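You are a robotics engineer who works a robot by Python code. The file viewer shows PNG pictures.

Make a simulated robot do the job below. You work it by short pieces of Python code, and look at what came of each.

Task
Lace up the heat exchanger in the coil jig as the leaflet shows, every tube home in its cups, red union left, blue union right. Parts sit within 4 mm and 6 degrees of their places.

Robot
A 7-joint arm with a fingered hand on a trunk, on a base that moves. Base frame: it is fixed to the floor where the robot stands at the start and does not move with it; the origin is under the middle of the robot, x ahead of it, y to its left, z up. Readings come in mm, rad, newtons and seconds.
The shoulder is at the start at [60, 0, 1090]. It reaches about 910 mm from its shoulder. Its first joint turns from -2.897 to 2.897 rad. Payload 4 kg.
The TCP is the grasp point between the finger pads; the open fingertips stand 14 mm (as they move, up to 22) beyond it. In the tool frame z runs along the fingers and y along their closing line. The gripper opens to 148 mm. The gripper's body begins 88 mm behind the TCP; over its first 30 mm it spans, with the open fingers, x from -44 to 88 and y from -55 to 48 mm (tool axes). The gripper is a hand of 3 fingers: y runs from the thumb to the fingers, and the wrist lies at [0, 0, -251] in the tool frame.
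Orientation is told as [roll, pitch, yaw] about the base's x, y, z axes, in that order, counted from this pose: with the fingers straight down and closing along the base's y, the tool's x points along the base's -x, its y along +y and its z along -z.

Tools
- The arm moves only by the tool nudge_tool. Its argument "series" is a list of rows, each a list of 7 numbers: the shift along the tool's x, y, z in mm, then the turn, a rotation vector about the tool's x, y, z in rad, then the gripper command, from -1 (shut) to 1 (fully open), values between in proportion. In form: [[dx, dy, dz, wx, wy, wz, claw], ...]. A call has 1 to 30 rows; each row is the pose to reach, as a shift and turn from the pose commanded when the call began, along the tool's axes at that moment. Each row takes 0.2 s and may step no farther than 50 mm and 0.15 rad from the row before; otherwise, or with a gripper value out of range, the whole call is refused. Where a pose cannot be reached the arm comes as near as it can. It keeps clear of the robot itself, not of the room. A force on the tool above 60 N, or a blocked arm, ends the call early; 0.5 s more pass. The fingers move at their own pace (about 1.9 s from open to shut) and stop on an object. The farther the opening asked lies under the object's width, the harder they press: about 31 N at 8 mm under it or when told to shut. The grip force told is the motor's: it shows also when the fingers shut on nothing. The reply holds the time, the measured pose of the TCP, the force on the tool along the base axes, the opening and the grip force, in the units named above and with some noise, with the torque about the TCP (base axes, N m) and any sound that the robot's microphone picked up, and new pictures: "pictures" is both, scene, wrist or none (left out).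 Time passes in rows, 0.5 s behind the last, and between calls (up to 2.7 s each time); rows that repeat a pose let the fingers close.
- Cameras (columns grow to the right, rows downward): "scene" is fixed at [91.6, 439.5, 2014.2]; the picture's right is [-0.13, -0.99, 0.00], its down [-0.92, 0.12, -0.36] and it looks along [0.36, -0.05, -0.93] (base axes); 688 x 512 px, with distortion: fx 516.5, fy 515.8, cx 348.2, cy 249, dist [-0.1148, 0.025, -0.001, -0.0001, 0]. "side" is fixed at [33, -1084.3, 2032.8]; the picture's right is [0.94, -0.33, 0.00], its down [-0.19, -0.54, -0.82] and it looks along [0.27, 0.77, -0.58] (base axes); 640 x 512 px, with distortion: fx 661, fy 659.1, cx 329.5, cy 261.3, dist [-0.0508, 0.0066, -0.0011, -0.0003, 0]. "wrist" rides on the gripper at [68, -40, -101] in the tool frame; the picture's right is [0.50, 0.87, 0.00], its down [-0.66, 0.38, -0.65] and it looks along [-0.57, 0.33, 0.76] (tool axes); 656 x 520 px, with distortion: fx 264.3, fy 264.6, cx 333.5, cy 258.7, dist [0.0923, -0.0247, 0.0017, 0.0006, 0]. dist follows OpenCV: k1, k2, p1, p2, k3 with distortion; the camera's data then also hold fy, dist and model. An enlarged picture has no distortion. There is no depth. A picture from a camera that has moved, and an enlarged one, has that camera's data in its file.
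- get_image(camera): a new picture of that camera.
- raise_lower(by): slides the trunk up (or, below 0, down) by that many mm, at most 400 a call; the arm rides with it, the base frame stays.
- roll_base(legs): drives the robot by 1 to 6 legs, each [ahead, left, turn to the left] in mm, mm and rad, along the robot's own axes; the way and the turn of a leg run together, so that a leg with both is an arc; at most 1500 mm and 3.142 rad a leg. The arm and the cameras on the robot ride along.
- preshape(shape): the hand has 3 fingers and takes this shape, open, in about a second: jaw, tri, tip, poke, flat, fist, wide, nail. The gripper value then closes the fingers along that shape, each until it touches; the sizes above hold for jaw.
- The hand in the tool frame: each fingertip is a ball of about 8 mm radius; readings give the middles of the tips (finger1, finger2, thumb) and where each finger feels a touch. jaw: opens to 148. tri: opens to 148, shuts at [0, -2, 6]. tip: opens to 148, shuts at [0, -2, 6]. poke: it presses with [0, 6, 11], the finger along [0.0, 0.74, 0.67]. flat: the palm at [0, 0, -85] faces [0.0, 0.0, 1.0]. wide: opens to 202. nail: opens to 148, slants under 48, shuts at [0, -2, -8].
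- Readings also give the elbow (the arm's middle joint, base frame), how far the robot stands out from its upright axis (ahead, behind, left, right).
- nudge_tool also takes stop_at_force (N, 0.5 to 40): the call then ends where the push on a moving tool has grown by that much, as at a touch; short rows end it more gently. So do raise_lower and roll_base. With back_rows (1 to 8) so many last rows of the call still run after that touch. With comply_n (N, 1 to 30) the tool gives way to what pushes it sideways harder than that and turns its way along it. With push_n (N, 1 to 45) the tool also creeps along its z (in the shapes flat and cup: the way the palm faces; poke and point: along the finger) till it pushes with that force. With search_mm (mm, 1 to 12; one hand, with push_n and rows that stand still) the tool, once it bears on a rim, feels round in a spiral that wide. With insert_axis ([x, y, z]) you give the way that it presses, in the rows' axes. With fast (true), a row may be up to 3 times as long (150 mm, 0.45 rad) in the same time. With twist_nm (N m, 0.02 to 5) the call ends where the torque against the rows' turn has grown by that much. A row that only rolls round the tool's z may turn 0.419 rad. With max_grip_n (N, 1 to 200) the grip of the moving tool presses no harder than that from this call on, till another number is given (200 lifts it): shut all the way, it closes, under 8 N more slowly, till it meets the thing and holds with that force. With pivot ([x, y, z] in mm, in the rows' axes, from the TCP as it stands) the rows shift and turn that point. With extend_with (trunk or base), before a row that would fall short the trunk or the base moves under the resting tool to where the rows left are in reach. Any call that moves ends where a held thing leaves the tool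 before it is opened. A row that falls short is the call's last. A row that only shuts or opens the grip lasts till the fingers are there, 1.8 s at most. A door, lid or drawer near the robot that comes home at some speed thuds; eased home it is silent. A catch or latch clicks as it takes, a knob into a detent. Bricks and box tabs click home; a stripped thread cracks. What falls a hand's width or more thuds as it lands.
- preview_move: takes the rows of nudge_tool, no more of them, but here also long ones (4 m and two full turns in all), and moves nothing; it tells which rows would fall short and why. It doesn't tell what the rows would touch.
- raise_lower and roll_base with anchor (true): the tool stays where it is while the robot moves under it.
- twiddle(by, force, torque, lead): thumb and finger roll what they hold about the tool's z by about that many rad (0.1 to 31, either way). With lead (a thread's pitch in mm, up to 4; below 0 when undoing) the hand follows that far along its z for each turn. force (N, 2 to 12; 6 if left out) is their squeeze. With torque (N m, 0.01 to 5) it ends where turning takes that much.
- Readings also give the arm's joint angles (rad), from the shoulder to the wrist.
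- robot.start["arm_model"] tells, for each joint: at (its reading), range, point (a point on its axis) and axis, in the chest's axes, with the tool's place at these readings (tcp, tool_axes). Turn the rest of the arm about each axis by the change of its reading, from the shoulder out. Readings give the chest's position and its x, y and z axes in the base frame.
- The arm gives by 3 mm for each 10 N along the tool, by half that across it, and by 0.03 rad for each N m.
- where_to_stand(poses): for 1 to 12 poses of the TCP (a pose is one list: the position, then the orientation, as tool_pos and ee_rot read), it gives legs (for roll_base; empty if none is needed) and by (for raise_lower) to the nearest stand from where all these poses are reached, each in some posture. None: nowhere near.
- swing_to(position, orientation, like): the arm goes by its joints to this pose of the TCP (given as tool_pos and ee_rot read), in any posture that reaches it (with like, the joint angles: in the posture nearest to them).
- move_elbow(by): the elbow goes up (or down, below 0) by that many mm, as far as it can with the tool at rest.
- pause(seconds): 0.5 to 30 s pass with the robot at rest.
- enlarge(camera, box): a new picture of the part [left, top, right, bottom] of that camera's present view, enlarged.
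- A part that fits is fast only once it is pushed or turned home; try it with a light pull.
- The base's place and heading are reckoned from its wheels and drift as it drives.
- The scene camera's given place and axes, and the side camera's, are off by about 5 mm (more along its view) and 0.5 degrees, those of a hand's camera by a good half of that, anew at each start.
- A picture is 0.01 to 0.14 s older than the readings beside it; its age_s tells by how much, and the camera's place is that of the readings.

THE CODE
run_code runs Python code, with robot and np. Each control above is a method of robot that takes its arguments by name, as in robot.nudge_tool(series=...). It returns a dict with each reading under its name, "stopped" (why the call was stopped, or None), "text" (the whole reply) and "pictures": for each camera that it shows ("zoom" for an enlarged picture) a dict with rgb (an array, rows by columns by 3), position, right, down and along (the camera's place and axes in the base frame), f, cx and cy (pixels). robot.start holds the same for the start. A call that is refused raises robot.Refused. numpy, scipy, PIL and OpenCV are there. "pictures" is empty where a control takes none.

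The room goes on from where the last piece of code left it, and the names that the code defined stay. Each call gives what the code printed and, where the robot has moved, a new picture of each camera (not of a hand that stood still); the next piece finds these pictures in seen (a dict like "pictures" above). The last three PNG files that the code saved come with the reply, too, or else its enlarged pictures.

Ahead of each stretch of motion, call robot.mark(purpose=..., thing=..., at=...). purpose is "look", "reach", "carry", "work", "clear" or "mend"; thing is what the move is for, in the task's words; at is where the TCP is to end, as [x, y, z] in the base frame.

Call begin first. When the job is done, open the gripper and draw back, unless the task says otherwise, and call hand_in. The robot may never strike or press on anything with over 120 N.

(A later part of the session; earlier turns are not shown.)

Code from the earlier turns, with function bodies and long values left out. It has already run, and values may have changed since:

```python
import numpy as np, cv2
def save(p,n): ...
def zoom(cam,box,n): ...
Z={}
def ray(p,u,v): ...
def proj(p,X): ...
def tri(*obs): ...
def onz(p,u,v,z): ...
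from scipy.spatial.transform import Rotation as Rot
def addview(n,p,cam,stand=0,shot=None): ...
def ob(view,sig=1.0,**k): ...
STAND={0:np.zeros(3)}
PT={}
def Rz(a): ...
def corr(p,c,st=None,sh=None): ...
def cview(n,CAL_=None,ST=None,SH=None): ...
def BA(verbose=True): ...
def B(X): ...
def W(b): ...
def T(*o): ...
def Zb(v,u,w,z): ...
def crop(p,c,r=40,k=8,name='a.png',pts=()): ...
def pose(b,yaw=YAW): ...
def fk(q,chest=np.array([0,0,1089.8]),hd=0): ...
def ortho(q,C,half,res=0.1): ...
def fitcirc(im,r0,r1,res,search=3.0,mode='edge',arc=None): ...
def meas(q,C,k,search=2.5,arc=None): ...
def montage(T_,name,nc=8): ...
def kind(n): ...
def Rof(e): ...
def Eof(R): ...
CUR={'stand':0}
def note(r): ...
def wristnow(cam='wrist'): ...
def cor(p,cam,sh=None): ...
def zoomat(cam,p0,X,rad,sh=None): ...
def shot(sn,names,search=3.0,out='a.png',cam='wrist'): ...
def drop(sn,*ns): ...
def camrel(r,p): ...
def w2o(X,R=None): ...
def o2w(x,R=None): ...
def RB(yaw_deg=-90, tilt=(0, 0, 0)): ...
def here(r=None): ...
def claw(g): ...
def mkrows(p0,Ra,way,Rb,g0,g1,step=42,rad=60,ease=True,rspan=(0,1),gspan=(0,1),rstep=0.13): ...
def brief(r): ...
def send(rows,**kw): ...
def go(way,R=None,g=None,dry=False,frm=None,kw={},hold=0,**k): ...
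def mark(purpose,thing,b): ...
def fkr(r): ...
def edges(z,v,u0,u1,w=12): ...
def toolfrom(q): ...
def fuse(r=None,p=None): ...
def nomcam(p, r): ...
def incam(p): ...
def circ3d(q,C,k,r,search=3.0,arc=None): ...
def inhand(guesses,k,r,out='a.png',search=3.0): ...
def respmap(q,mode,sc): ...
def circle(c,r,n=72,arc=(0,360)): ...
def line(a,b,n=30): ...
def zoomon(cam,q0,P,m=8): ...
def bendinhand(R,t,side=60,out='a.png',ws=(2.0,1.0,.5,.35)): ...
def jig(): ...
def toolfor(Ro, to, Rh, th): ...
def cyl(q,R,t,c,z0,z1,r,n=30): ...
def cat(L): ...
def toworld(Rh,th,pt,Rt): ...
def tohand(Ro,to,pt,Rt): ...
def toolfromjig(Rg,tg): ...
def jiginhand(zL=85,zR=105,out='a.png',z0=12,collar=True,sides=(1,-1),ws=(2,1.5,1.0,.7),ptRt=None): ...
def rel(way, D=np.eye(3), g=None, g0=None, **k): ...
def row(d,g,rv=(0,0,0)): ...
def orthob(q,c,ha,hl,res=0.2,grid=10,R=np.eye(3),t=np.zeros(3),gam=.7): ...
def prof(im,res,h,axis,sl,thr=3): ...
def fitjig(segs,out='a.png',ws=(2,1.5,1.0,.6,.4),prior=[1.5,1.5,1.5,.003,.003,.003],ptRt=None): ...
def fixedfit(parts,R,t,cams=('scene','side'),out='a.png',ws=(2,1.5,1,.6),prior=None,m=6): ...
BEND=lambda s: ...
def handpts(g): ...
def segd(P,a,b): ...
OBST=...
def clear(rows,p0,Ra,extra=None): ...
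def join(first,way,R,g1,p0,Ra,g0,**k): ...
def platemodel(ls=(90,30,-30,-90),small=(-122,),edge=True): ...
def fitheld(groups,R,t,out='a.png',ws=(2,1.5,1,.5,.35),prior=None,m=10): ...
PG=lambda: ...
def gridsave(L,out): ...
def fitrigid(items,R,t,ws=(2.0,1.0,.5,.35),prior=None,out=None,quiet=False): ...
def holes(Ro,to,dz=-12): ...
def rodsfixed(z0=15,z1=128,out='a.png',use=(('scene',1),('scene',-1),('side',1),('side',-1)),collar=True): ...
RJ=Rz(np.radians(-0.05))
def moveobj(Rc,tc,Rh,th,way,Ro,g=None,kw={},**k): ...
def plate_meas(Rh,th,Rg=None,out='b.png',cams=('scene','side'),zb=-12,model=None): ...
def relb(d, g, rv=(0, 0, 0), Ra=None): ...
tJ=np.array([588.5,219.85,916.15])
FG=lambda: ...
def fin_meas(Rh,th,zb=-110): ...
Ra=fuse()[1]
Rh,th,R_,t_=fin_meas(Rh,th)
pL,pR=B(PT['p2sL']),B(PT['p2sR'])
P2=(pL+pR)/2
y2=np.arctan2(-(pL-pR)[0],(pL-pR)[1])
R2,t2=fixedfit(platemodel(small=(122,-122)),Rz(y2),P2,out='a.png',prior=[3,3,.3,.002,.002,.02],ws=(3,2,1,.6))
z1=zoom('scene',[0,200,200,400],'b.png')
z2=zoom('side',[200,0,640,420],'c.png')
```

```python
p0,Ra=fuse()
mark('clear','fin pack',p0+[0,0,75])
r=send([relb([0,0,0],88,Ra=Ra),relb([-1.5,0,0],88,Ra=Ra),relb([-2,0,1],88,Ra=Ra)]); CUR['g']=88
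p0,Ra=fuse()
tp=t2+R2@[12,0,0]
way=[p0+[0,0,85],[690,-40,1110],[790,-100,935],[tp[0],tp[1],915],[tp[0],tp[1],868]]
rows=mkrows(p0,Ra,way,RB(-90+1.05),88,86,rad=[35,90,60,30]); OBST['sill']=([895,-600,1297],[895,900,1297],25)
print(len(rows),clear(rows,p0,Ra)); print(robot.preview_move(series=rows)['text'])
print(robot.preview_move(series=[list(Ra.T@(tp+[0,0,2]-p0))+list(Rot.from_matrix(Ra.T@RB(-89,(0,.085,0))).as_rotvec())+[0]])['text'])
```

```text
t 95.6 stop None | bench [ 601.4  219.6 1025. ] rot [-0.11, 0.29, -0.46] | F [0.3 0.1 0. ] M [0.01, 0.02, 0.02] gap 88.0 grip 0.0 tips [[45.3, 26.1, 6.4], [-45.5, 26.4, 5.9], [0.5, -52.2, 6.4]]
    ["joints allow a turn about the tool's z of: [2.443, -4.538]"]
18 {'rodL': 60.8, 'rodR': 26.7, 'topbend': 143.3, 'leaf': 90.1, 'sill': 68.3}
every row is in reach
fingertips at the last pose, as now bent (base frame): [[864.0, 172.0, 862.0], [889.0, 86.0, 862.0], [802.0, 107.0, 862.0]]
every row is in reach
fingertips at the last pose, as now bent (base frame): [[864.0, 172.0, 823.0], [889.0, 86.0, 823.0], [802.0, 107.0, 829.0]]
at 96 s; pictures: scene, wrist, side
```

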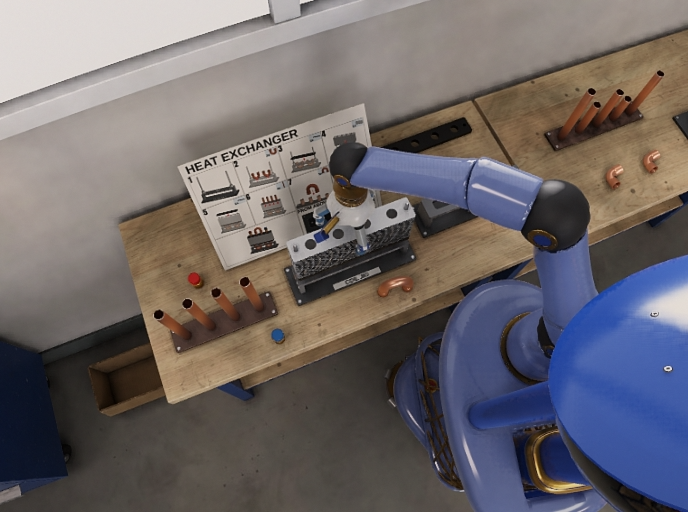

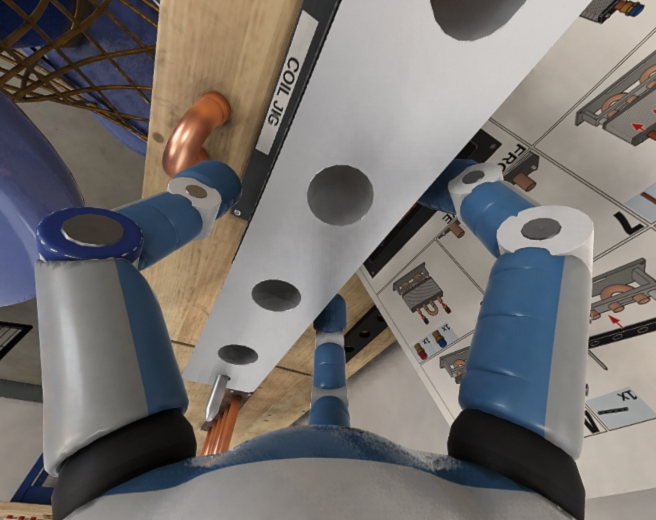

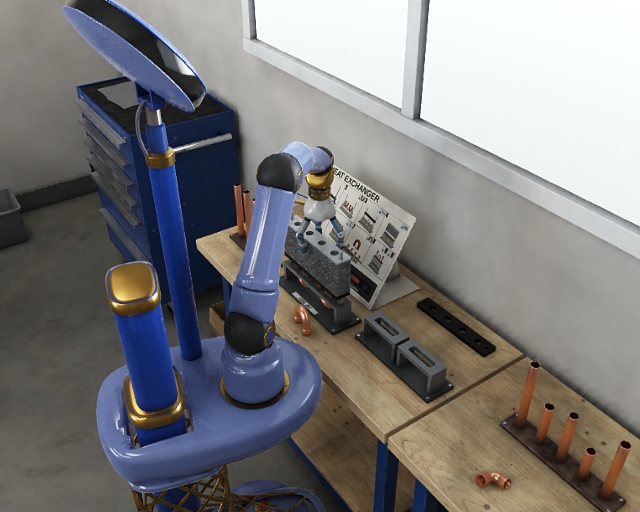

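```python
mark('reach','plate',tp+[0,0,2])
r=send(rows); CUR['g']=86
pt,Rt=fuse(); Rg,tg=tohand(R2,t2,pt,Rt); print(pt,tg,r['trunk travel left (down, up)'],r['joint angles'])
Rh,th=fitheld(PG(),Rg,tg,prior=[3,3,3,.003,.003,.01],ws=(3,2,1,.5,.35))
```

```text
t 99.8 stop None | bench [ 852.7 -103.4  867.9] rot [-0.17, 0.17, 0.74] | F [-0.4 -1.  -0.5] M [-0.04, 0.01, 0.0] gap 86.4 grip 0.1 tips [[43.6, 25.2, 5.7], [-44.4, 25.0, 5.8], [0.2, -50.8, 6.1]]
    ["joints allow a turn about the tool's z of: [3.316, -3.142]"]
[ 852.3 -103.8  867.9] [-13.4   1.5 -38.6] [-525.0, 65.0] [-0.19, 1.098, 0.023, 0.873, -0.026, 1.173, -0.07]
fit t [-14.84, 1.77, -36.99] rot [0.3, -0.08, 0.27] good 0.95 sd [0.06, 0.1, 0.23, 0.09, 0.16, 0.03]
at 100 s; pictures: scene, wrist, side, a.png
```

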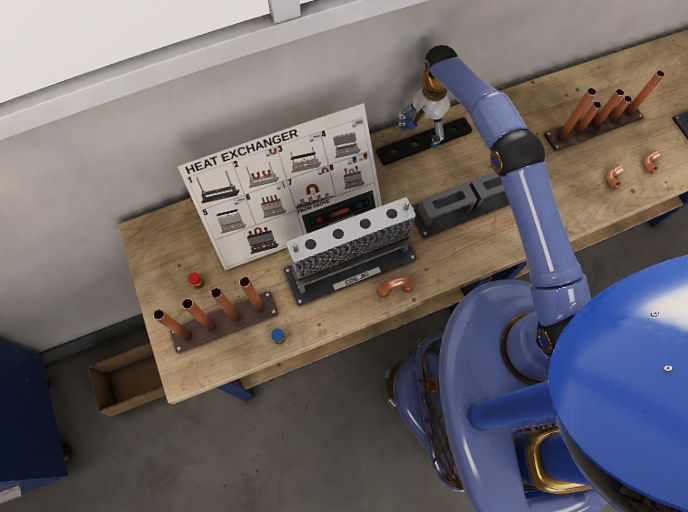

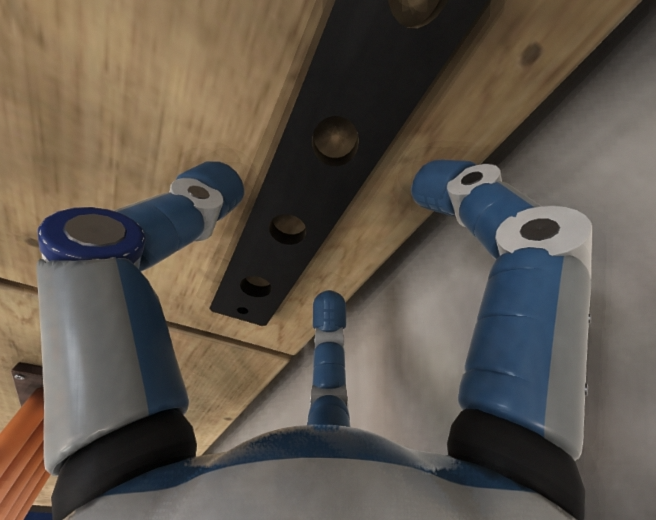

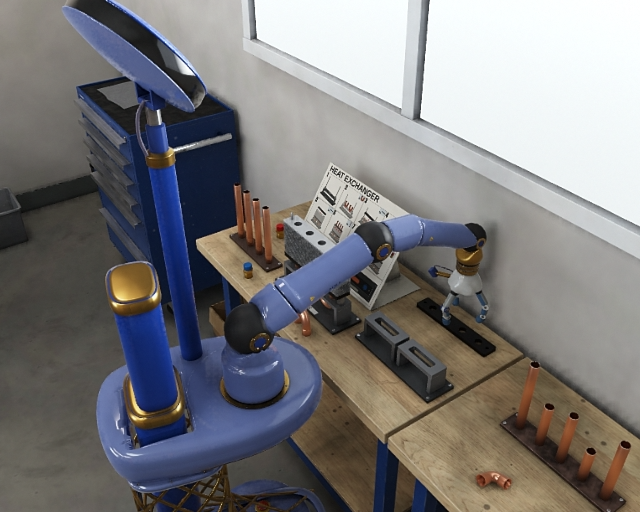

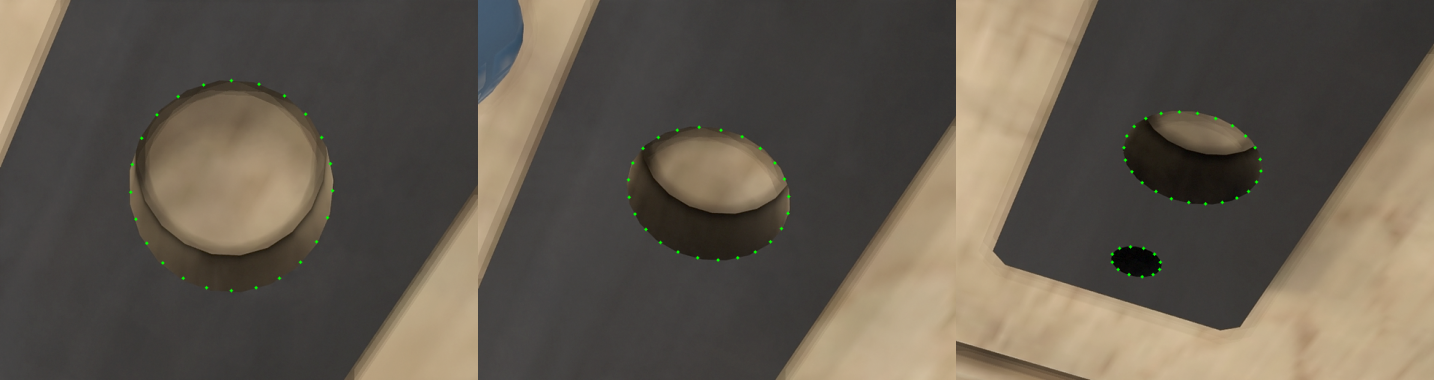

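```python
rv=Rot.from_matrix(Rh).as_rotvec()*[.7,.7,.7]; d=(th+Rh@[13,0,0])*[1,1,0]
r=send([row(d*f+[0,0,-z],86,rv*f) for f,z in ((.6,7),(1,18),(1,26),(1,29))])
r=send([row([0,0,-2.5],86),row([0,0,-5],86)],stop_at_force=3)
Rh,th=fitheld(PG(),np.eye(3),np.array([-13,0,-4.5]),prior=[3,3,3,.005,.005,.01],ws=(3,2,1,.5,.35),out=None)
d=(th+Rh@[13,0,0])*[.7,.7,0]; dz=th[2]+0.64-2.0
rows=[row(d+[0,0,dz*f],g,[0,np.radians(4.6)*f,0]) for f,g in ((.15,72),(.5,58),(.85,56),(1,56),(1,40),(1,40),(1,40))]
r=send(rows,max_grip_n=24); CUR['g']=40
Rh,th=fitheld(PG(),Rot.from_rotvec([0,-.08,0]).as_matrix(),np.array([-13.5,0,-1.7]),prior=[3,3,3,.05,.05,.05],ws=(3,2,1,.5,.35))
Z['sd']=zoom('side',[415,280,505,360],'c.png')
```

```text
t 100.8 stop None | bench [ 850.6 -100.9  839.1] rot [0.17, -0.11, 1.15] | F [-1.1  0.1  1.3] M [-0.03, 0.01, 0.02] gap 86.4 grip 0.1 tips [[43.6, 25.2, 5.7], [-44.4, 25.0, 5.8], [0.2, -50.8, 6.1]]
    ["joints allow a turn about the tool's z of: [3.316, -3.142]"]
t 102.1 stop stopped in row 2: the force on the tool changed by as much as was asked; the commanded pose now lies on the row's line, as far along as the tool got | bench [ 849.4 -101.3  835.4] rot [0.06, -0.23, 1.15] | F [0.7 0.8 2.4] M [-0.08, -0.06, 0.01] gap 86.3 grip 0.1 tips [[43.6, 25.2, 5.7], [-44.4, 25.0, 5.8], [0.2, -50.8, 6.1]]
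    ['touch: [-, [-46.2, 25.1, 15.6], -]', "joints allow a turn about the tool's z of: [3.316, -3.142]", "stopped in row 2: the force on the tool changed by as much as was asked; the commanded pose now lies on the row's line, as far along as the tool got"]
fit t [-12.3, -0.22, -4.36] rot [-0.03, 0.03, -0.22] good 0.95 sd [0.06, 0.11, 0.2, 0.08, 0.23, 0.03]
t 103.6 stop None | bench [ 850.  -102.3  832.2] rot [-0.06, 4.81, 1.49] | F [ 1.3 -1.4  6.2] M [0.02, 0.1, 0.03] gap 55.5 grip 23.9 tips [[16.0, 18.3, 0.9], [-17.4, 19.8, 1.8], [0.4, -37.4, 4.2]]
    ['mean force: [1.54, -0.3, 6.89]', 'touch: [[16.4, 13.7, 4.4], [-17.1, 13.8, 4.7], [0.5, -34.1, 4.4]]', "joints allow a turn about the tool's z of: [3.316, -3.142]"]
fit t [-10.32, 0.04, -2.29] rot [0.05, -4.85, 0.15] good 0.96 sd [0.07, 0.12, 0.2, 0.08, 0.41, 0.04]
at 104 s; pictures: scene, wrist, side, a.png, c.png
```

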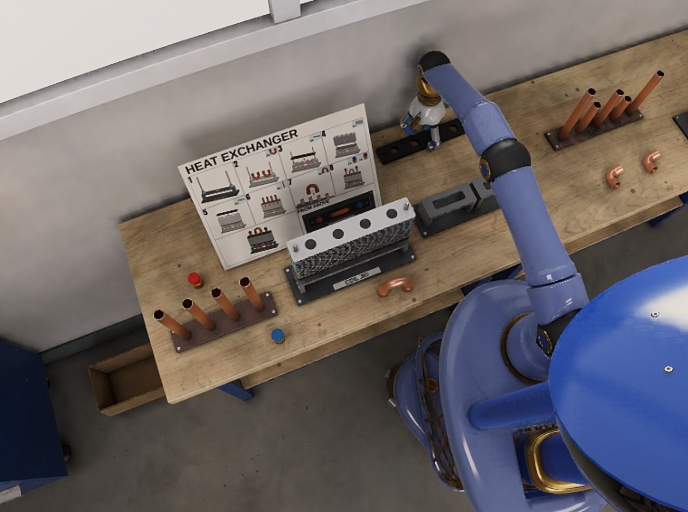

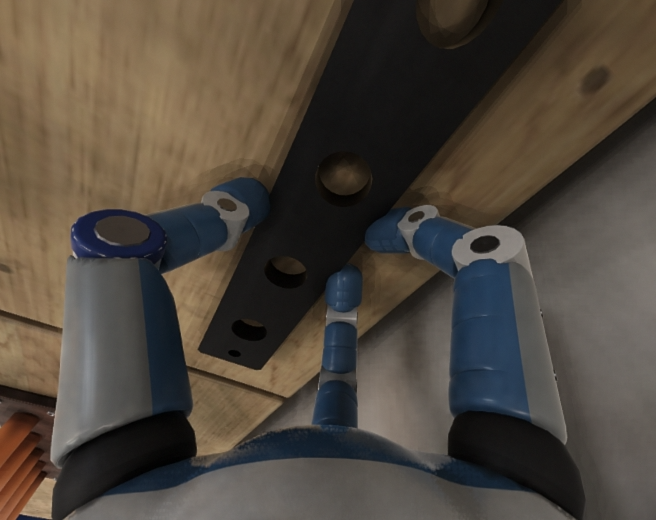

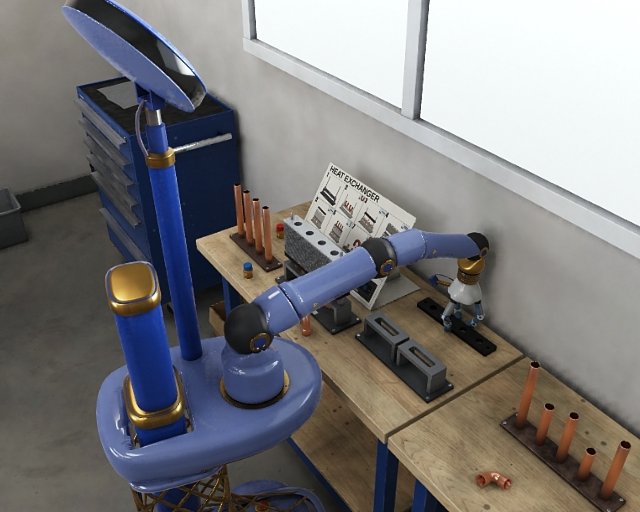

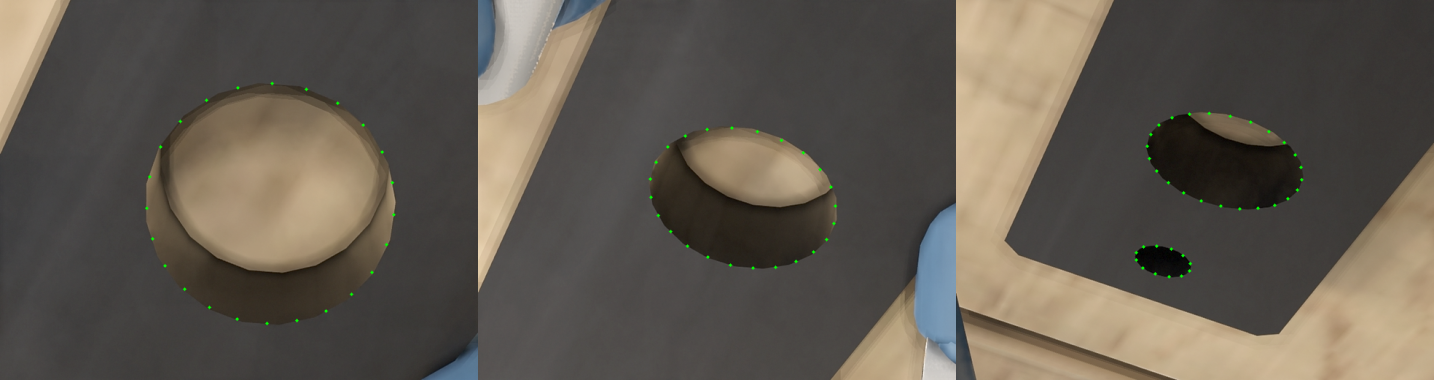

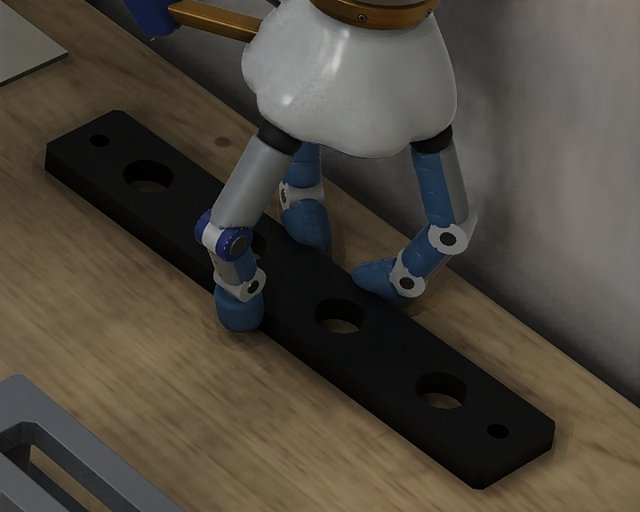

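```python
mark('carry','plate',[602,220,1054])
Ra=fuse()[1]
r=send([relb([a,0,z],40,Ra=Ra) for a,z in ((0,3),(0,7),(-2,15),(-8,27),(-16,38))])
Rh,th=fitheld(PG(),Rh,th,prior=[3,3,3,.05,.05,.05],ws=(3,2,1,.5,.35))
Z['sd']=zoom('side',[410,265,500,345],'c.png')
```

```text
t 105.0 stop None | bench [ 834.2 -102.8  867.8] rot [0.06, 4.76, 1.38] | F [ 0.  -0.6 -2.8] M [0.03, -0.02, 0.02] gap 54.3 grip 24.0 tips [[14.1, 18.2, 0.7], [-15.1, 19.4, 1.0], [-0.2, -39.5, 5.5]]
    ['touch: [[13.9, 13.7, 3.7], [-15.4, 13.4, 4.5], [0.2, -33.5, 4.4]]', "joints allow a turn about the tool's z of: [3.316, -3.142]"]
fit t [-10.6, -0.01, -2.87] rot [0.04, -5.22, -0.33] good 0.99 sd [0.06, 0.11, 0.2, 0.08, 0.43, 0.04]
at 105 s; pictures: scene, wrist, side, a.png, c.png
```

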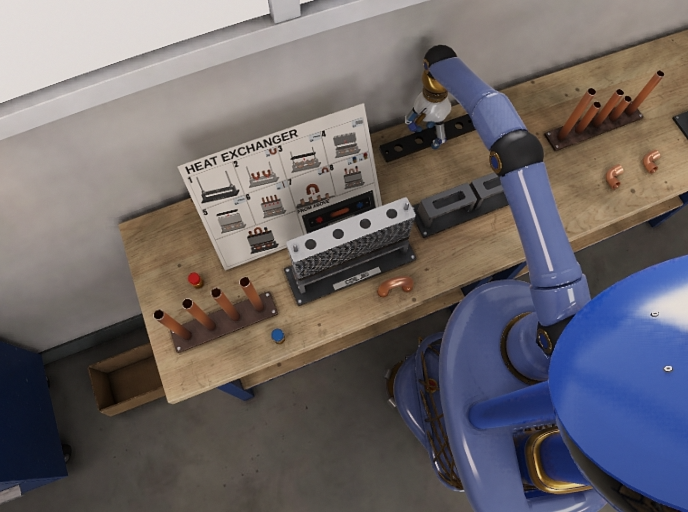

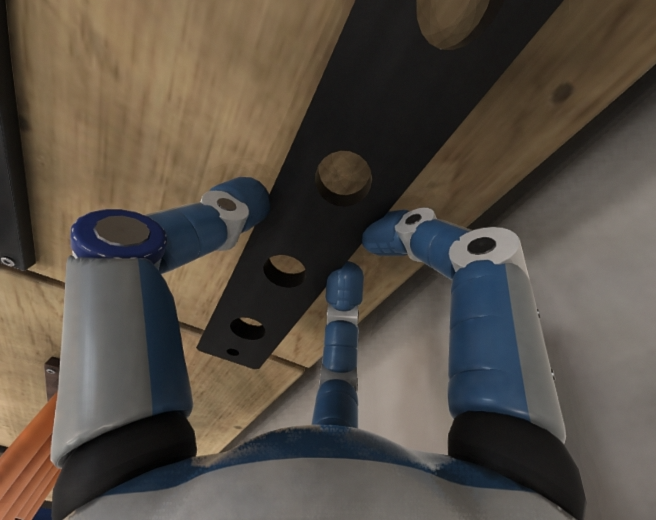

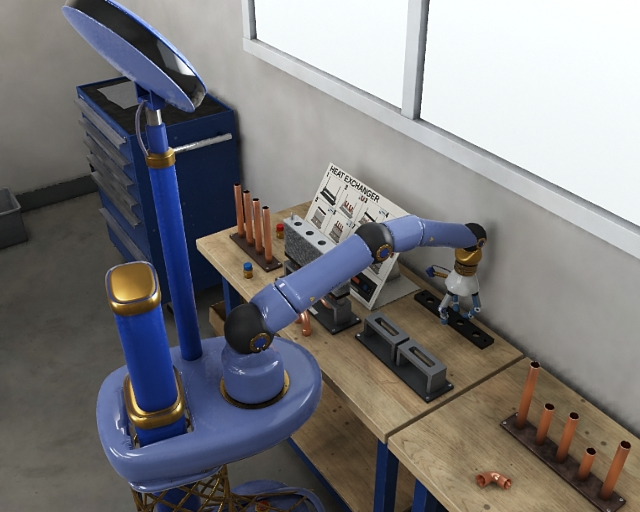

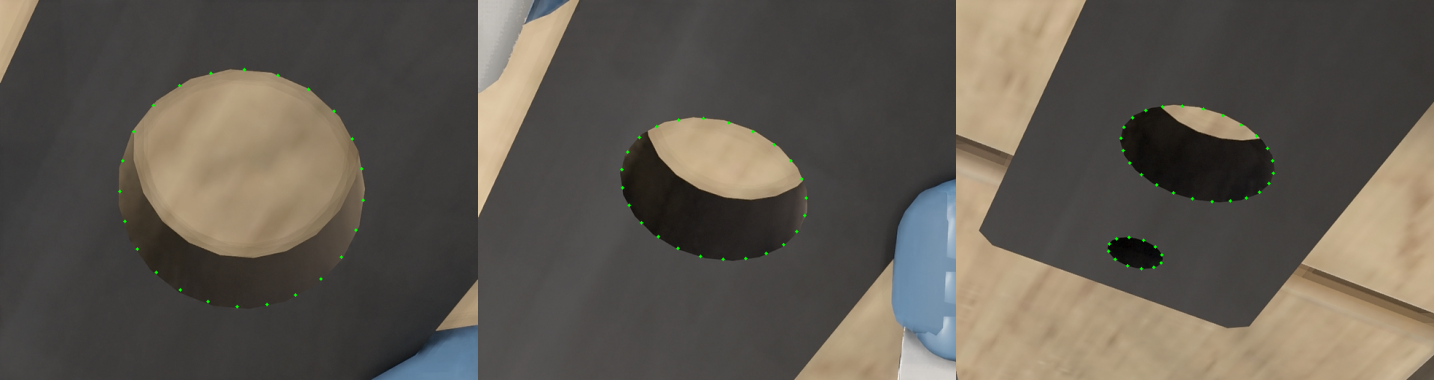

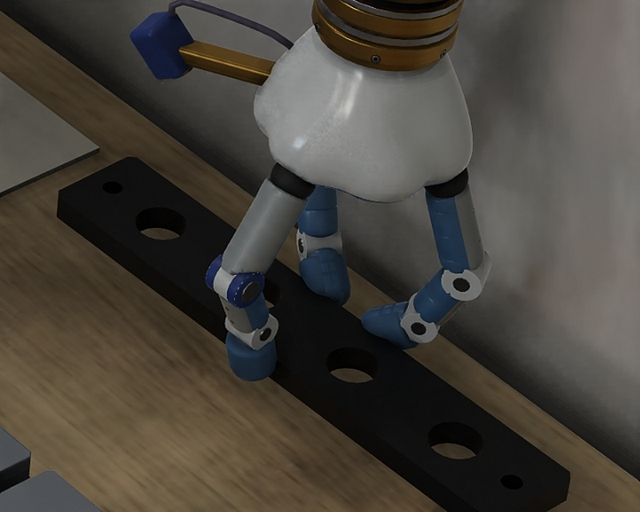

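```python
p0,Ra=fuse(); pt,Rt=toolfor(RJ,tJ+[0,0,170],Rh,th); print(pt)
way=[[690,-100,1120],[pt[0],pt[1],1120],pt]
ex=np.array([list(RB().T@(th+Rh@[a,l,-6]))+[8] for a in (-18,0,18) for l in np.linspace(-130,130,27)])
rows=mkrows(p0,Ra,way,Rt,40,40,rad=[90,30],step=36); print(len(rows),clear(rows,p0,Ra,ex))
r=send(rows)
Rh,th,R_,t_,Ro,to=plate_meas(Rh,th)
```

```text
[ 599.3  219.9 1088. ]
20 {'rodL': 5.3, 'rodR': 5.3, 'topbend': 200.2, 'leaf': 49.8, 'sill': 50.3}
t 109.3 stop None | bench [ 597.7  220.6 1086.4] rot [-0.01, 5.27, 0.23] | F [ 0.7  0.3 -1.7] M [0.02, -0.01, 0.01] gap 53.1 grip 24.0 tips [[12.6, 18.2, 0.7], [-14.2, 18.1, 1.2], [-0.2, -39.5, 5.5]]
    ['touch: [[12.7, 12.8, 3.6], [-13.0, 13.0, 2.9], [0.4, -35.0, 4.9]]', "joints allow a turn about the tool's z of: [2.443, -4.363]"]
fit t [-11.12, 0.12, -2.97] rot [0.16, -5.21, -0.13] good 0.94 sd [0.07, 0.11, 0.2, 0.08, 0.42, 0.04]
fused [[-1.93, 0.35, 157.03], [-1.22, 0.36, 156.36]] [0.2 0.  0.1]
fit t [587.65, 219.53, 1084.16] rot [0.01, -0.01, 0.1] good 0.66 sd [0.06, 0.06, 0.09, 0.05, 0.16, 0.04]
fixed [[-1.17, -0.32, 156.02], [-0.52, -0.32, 155.99]]
at 109 s; pictures: scene, wrist, side, b.png
```

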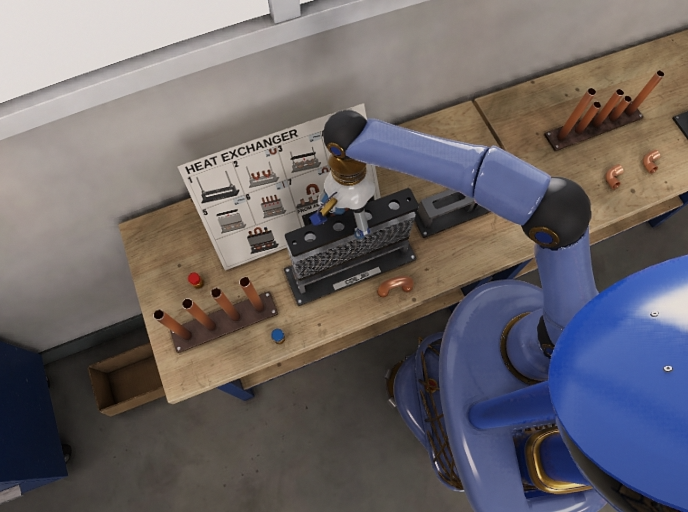

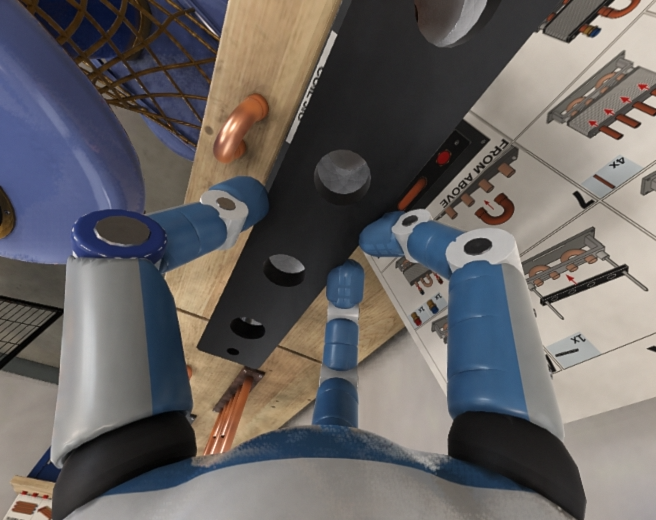

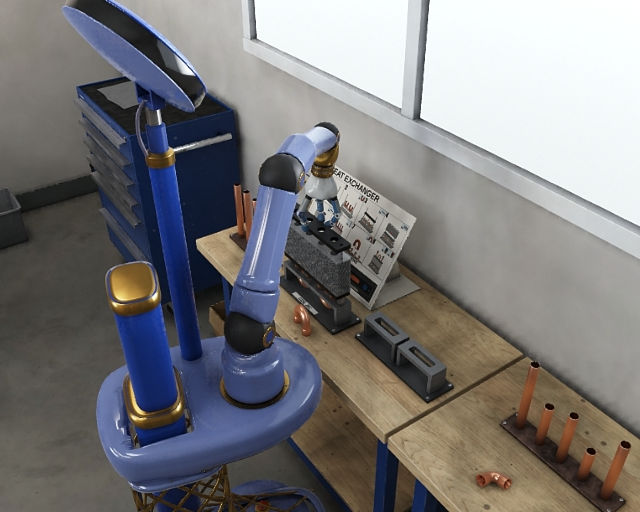

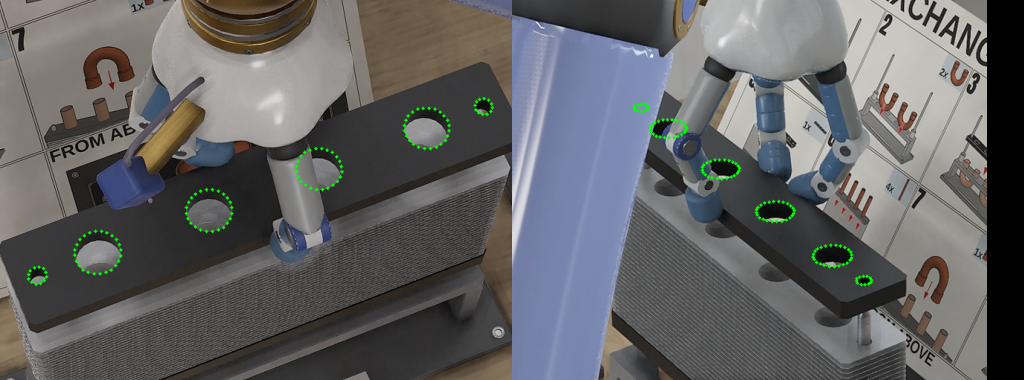

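```python
Ra=fuse()[1]
r=send([relb([1.0,.2,-z],40,[0,0,-.001],Ra) for z in (3,7,11,16,21,26,30,33.5)],stop_at_force=5)
Rh,th,R_,t_,Ro,to=plate_meas(Rh,th)
```

```text
t 111.3 stop None | bench [ 598.9  219.2 1054.9] rot [-0.01, 5.27, 0.23] | F [-0.1  1.  -0.5] M [-0.01, -0.07, 0.0] gap 53.1 grip 24.8 tips [[12.6, 18.2, 0.7], [-12.4, 18.9, 0.6], [-0.2, -39.5, 5.5]]
    ['touch: [[12.8, 12.9, 2.8], [-13.2, 13.8, 4.1], [0.4, -34.5, 4.9]]', "joints allow a turn about the tool's z of: [2.443, -4.363]"]
fit t [-11.19, 0.12, -2.7] rot [0.13, -5.49, -0.25] good 0.9 sd [0.07, 0.11, 0.2, 0.09, 0.42, 0.04]
fused [[-0.22, 0.47, 124.68], [-0.02, 0.47, 124.31]] [ 0.1 -0.3 -0. ]
fit t [589.01, 220.0, 1051.89] rot [-0.02, -0.31, -0.01] good 0.57 sd [0.07, 0.06, 0.09, 0.06, 0.17, 0.05]
fixed [[0.49, 0.15, 123.69], [0.67, 0.15, 123.79]]
at 111 s; pictures: scene, wrist, side, b.png
```

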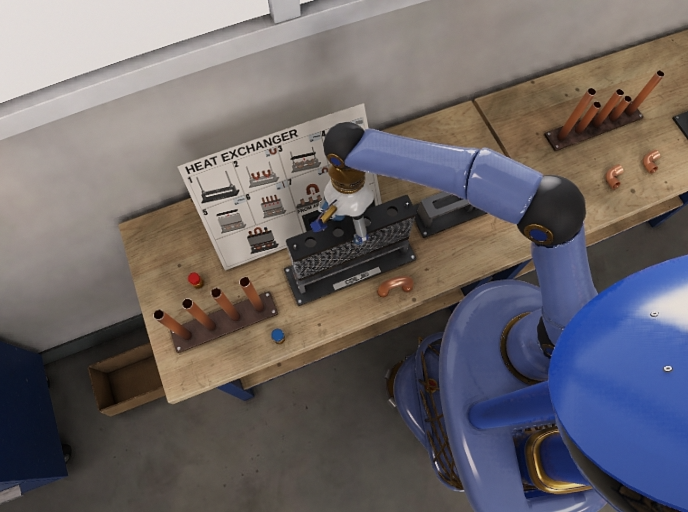

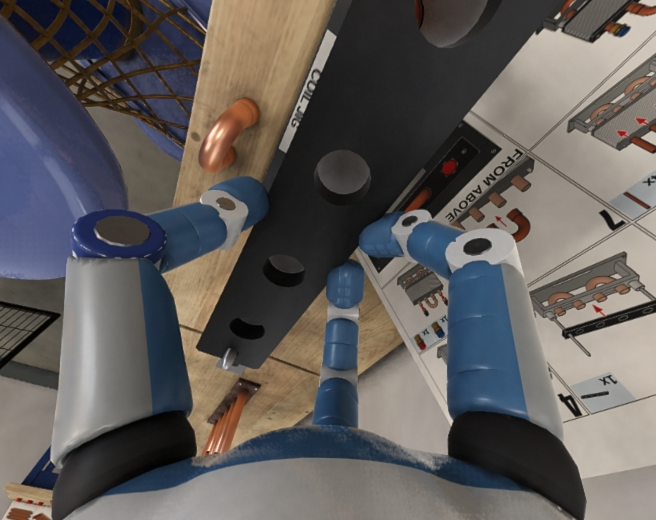

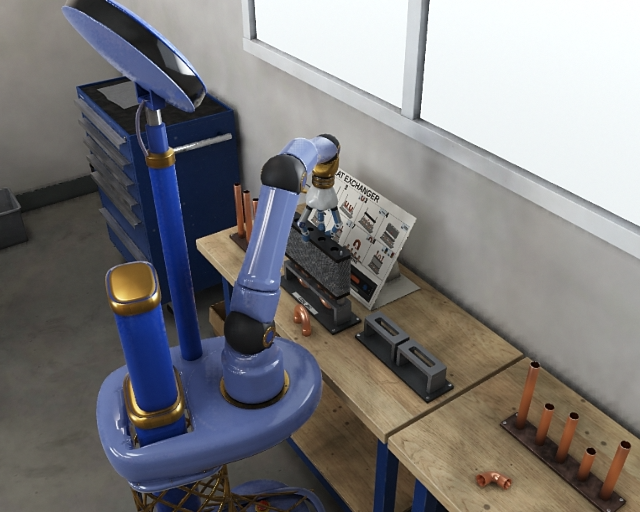

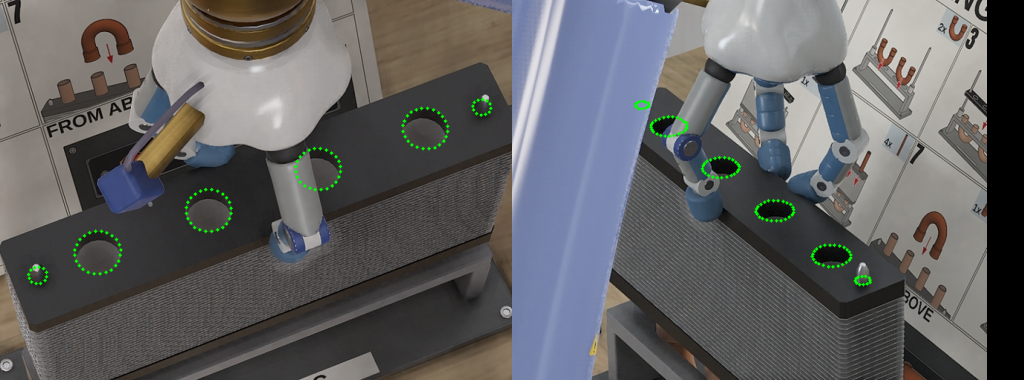

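```python
p0,Ra=fuse()
mark('clear','plate',p0+[0,0,60])
first=[relb([0,0,-.3],88,Ra=Ra),relb([0,0,.5],88,Ra=Ra),relb([0,0,2],88,Ra=Ra)]
rows=join(first,[p0+[0,0,62]],RB(),60,p0,Ra,88,gspan=(.5,1),rspan=(.3,1),step=22); rows=[[float(v) for v in r_] for r_ in rows]
r=send(rows); CUR['g']=60
R_,t_=fixedfit(platemodel(small=()),RJ,tJ+[0,0,135.6],out='b.png',prior=[3,3,3,.01,.003,.01]); print('plate 2',holes(R_,t_)); PL2=(R_,t_)
# tube tops and unions from the fixed cameras while they are in plain view
shot('sc2',['t1','t2','t3','t4'],cam='scene',out='a.png'); 
TT={n:B(PT[n]) for n in ('t1','t2','t3','t4')}; print(TT)
PT['red']=W([683.8,579.3,PT['blue'][2]])
Z['u1']=zoom('side',[230,215,300,290],'c.png')
```

```text
t 114.4 stop None | bench [ 600.8  220.1 1115.7] rot [0.11, 0.06, 0.0] | F [-0.3  0.6  0.7] M [0.0, 0.01, -0.01] gap 61.0 grip 5.8 tips [[32.9, 18.1, 4.8], [-32.4, 19.2, 5.7], [0.2, -38.0, 6.0]]
    ["joints allow a turn about the tool's z of: [2.443, -4.363]"]
fit t [589.08, 219.94, 1051.89] rot [-0.03, -0.02, -0.05] good 0.7 sd [0.07, 0.07, 0.09, 0.07, 0.16, 0.06]
plate 2 [[0.59, 0.08, 123.68], [0.58, 0.08, 123.8]]
t1:[-0.1  0. ] t2:[-0.1 -0.1] t3:[-0.1  0. ] t4:[-0.  -0.1]
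{'t1': array([ 568.9,  639.9, 1027.8]), 't2': array([ 568.9,  580. , 1027.7]), 't3': array([ 568.8,  520. , 1027.8]), 't4': array([ 568.8,  460. , 1027.8])}
at 114 s; pictures: scene, wrist, side, b.png, a.png, c.png
```

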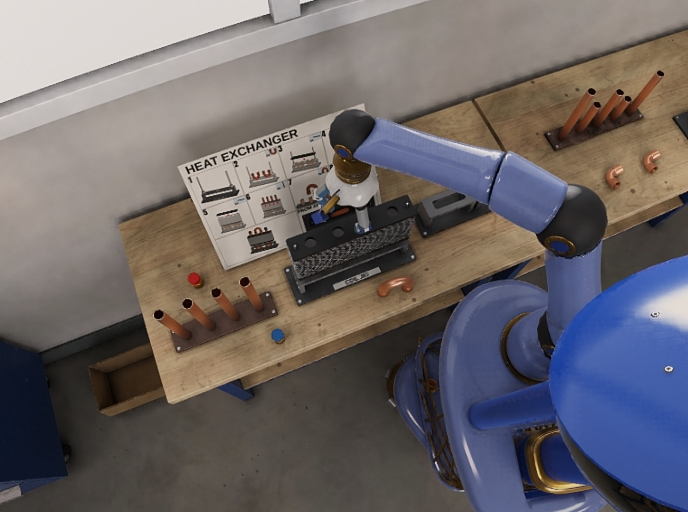

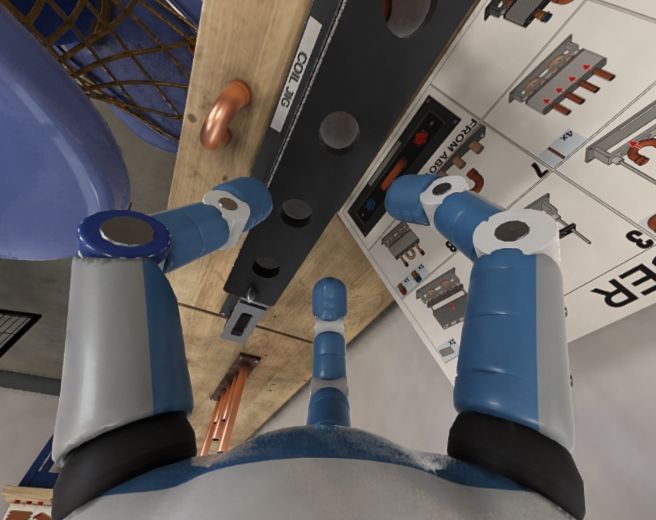

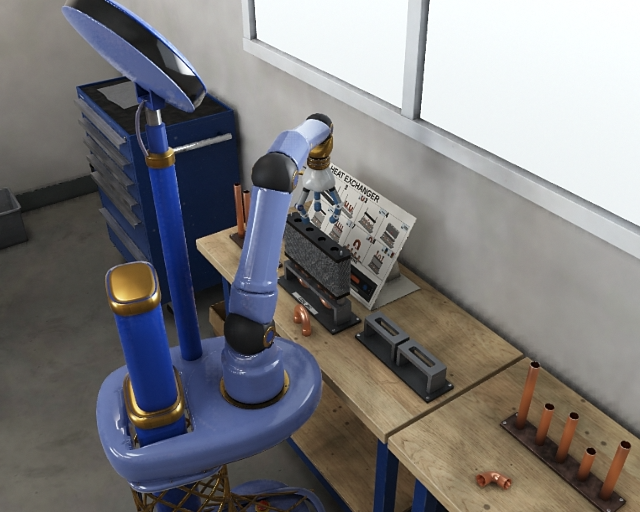

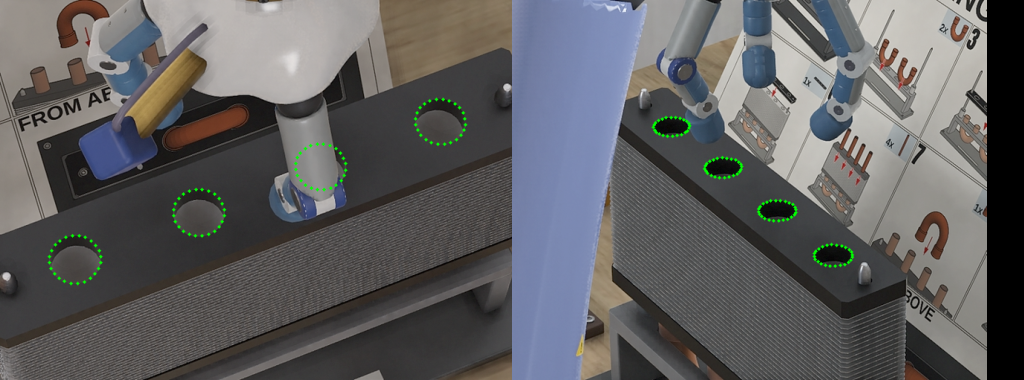

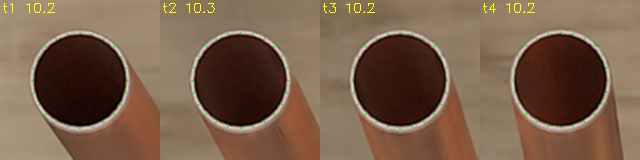

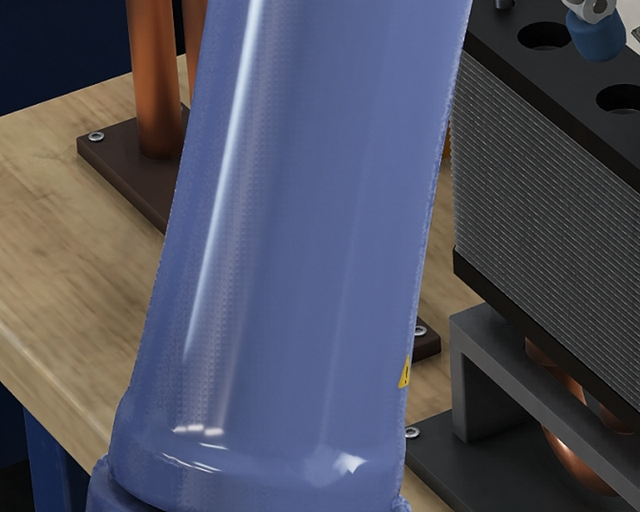

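```python
mark('reach','tube',[569,520,1012])
r=note(robot.roll_base(legs=[[-115,282,0]])); brief(r); print(r['robot x, y, heading'],r['chest position'])
STAND[2]=STAND[1].copy(); CUR['stand']=2
shot('w7s',['t1','t2','t3','t4','tFL','tFR','tBR','jFL','jBL'],search=7)
```

```text
t 117.5 stop None | bench [ 562.9  523.4 1114.1] rot [0.12, 0.23, -0.46] | F [0.4 0.2 0.2] M [-0.05, 0.01, 0.05] gap 59.2 grip 0.1 tips [[32.0, 18.7, 6.1], [-32.4, 19.2, 5.7], [0.5, -36.6, 5.0]]
[56.6, 286.8, -0.009] [58.7, 285.6, 1090.2]
t2:[-0.6  1.7] t3:[-0.7  2. ] t4:[-0.8  2.3] tFR:[-0.3  2.2] tBR:[ 4. -1.] jFL:[-0.5  2.2] jBL:[-0.7  2.2]
at 118 s; pictures: scene, wrist, side, a.png
```

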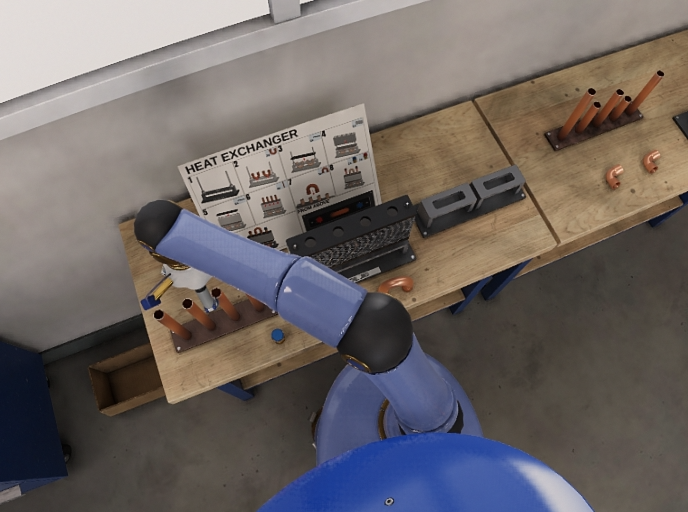

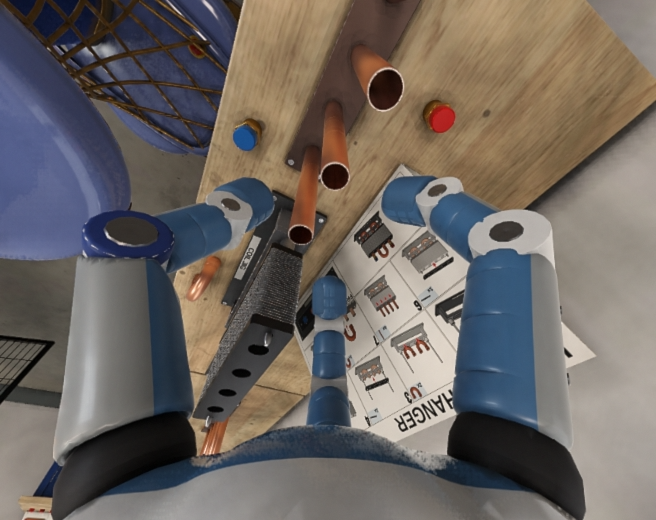

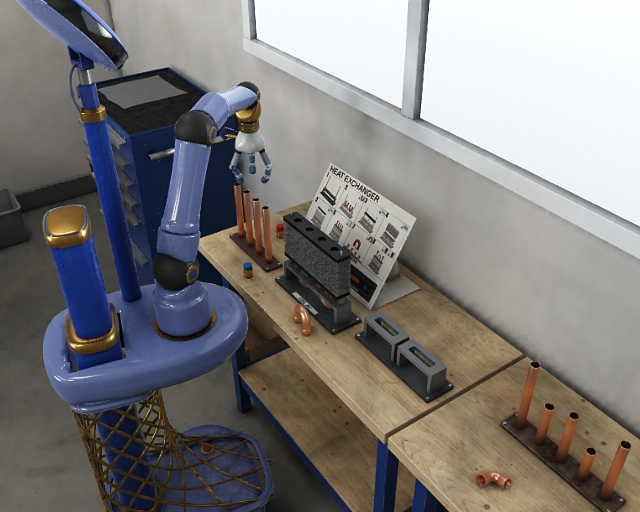

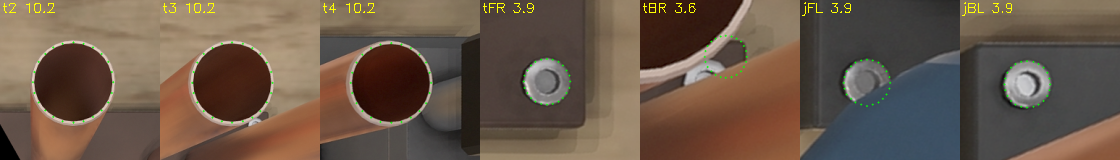

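```python
drop('w7s','tBR')
PLt=PL2[1]-tJ
def worldfit(groups,out='a.png',prior=[4,4,1.5,.003,.003,.006],ws=(3,2,1,.5,.35)):
    """groups in jig coordinates"""
    pt,Rt=fuse(); Rg,tg=tohand(RJ,tJ,pt,Rt); c=RJ.T@(pt-tJ)
    G=[[(l[0]-c,)+tuple(l[1:]) for l in L] for L in groups]
    R,t=fitheld(G,Rg,tg+Rg@c,out=out,prior=prior,ws=ws); p,Ra=toolfromjig(R,t-R@c)
    print('tool seen',p,'fused',pt,'drot',np.round(np.degrees(Rot.from_matrix(Ra@Rt.T).as_rotvec()),2).tolist()); return p,Ra,pt,Rt
J_=lambda n:RJ.T@(B(PT[n])-tJ)
HOLE={l:np.array([PLt[0],l+PLt[1],PLt[2]]) for l in (90,30,-30,-90)}
p,Ra,pt,Rt=worldfit([[circle(J_('t2'),10.25)+('ridge',)],[circle(J_('t3'),10.25)+('ridge',),circle(J_('t4'),10.25)+('ridge',),circle(J_('tFR'),3.9,20),circle(J_('jBL'),3.9,20)],[circle(HOLE[l],11.5,40) for l in (90,30,-30)]])
def restand(p,Ra,pt,Rt,k=1.0):
    dy=Rot.from_matrix(Ra@Rt.T).as_rotvec()[2]*k; st=STAND[CUR['stand']]; x=w2o(W(pt)); a=st[2]+dy
    STAND[CUR['stand']]=np.r_[(W(pt+(p-pt)*k)-Rz(a)@x)[:2],a]; print('stand',STAND[CUR['stand']][:2],np.degrees(a))
restand(p,Ra,pt,Rt); print(fuse()[0])
zoom('wrist',[410,80,470,150],'b.png'); Z['u1']=zoom('side',[230,215,300,290],'c.png')
```

```text
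fit t [-1.22, 1.67, -0.33] rot [-0.24, -0.09, 0.33] good 0.89 sd [0.07, 0.05, 0.1, 0.02, 0.03, 0.01]
tool seen [ 564.   521.9 1114.5] fused [ 562.7  523.6 1114.2] drot [0.06, -0.05, 0.07]
stand [-0.4 -0.7] 0.1872975902137316
[ 564.   521.9 1114.2]
at 118 s; pictures: a.png, b.png, c.png
```

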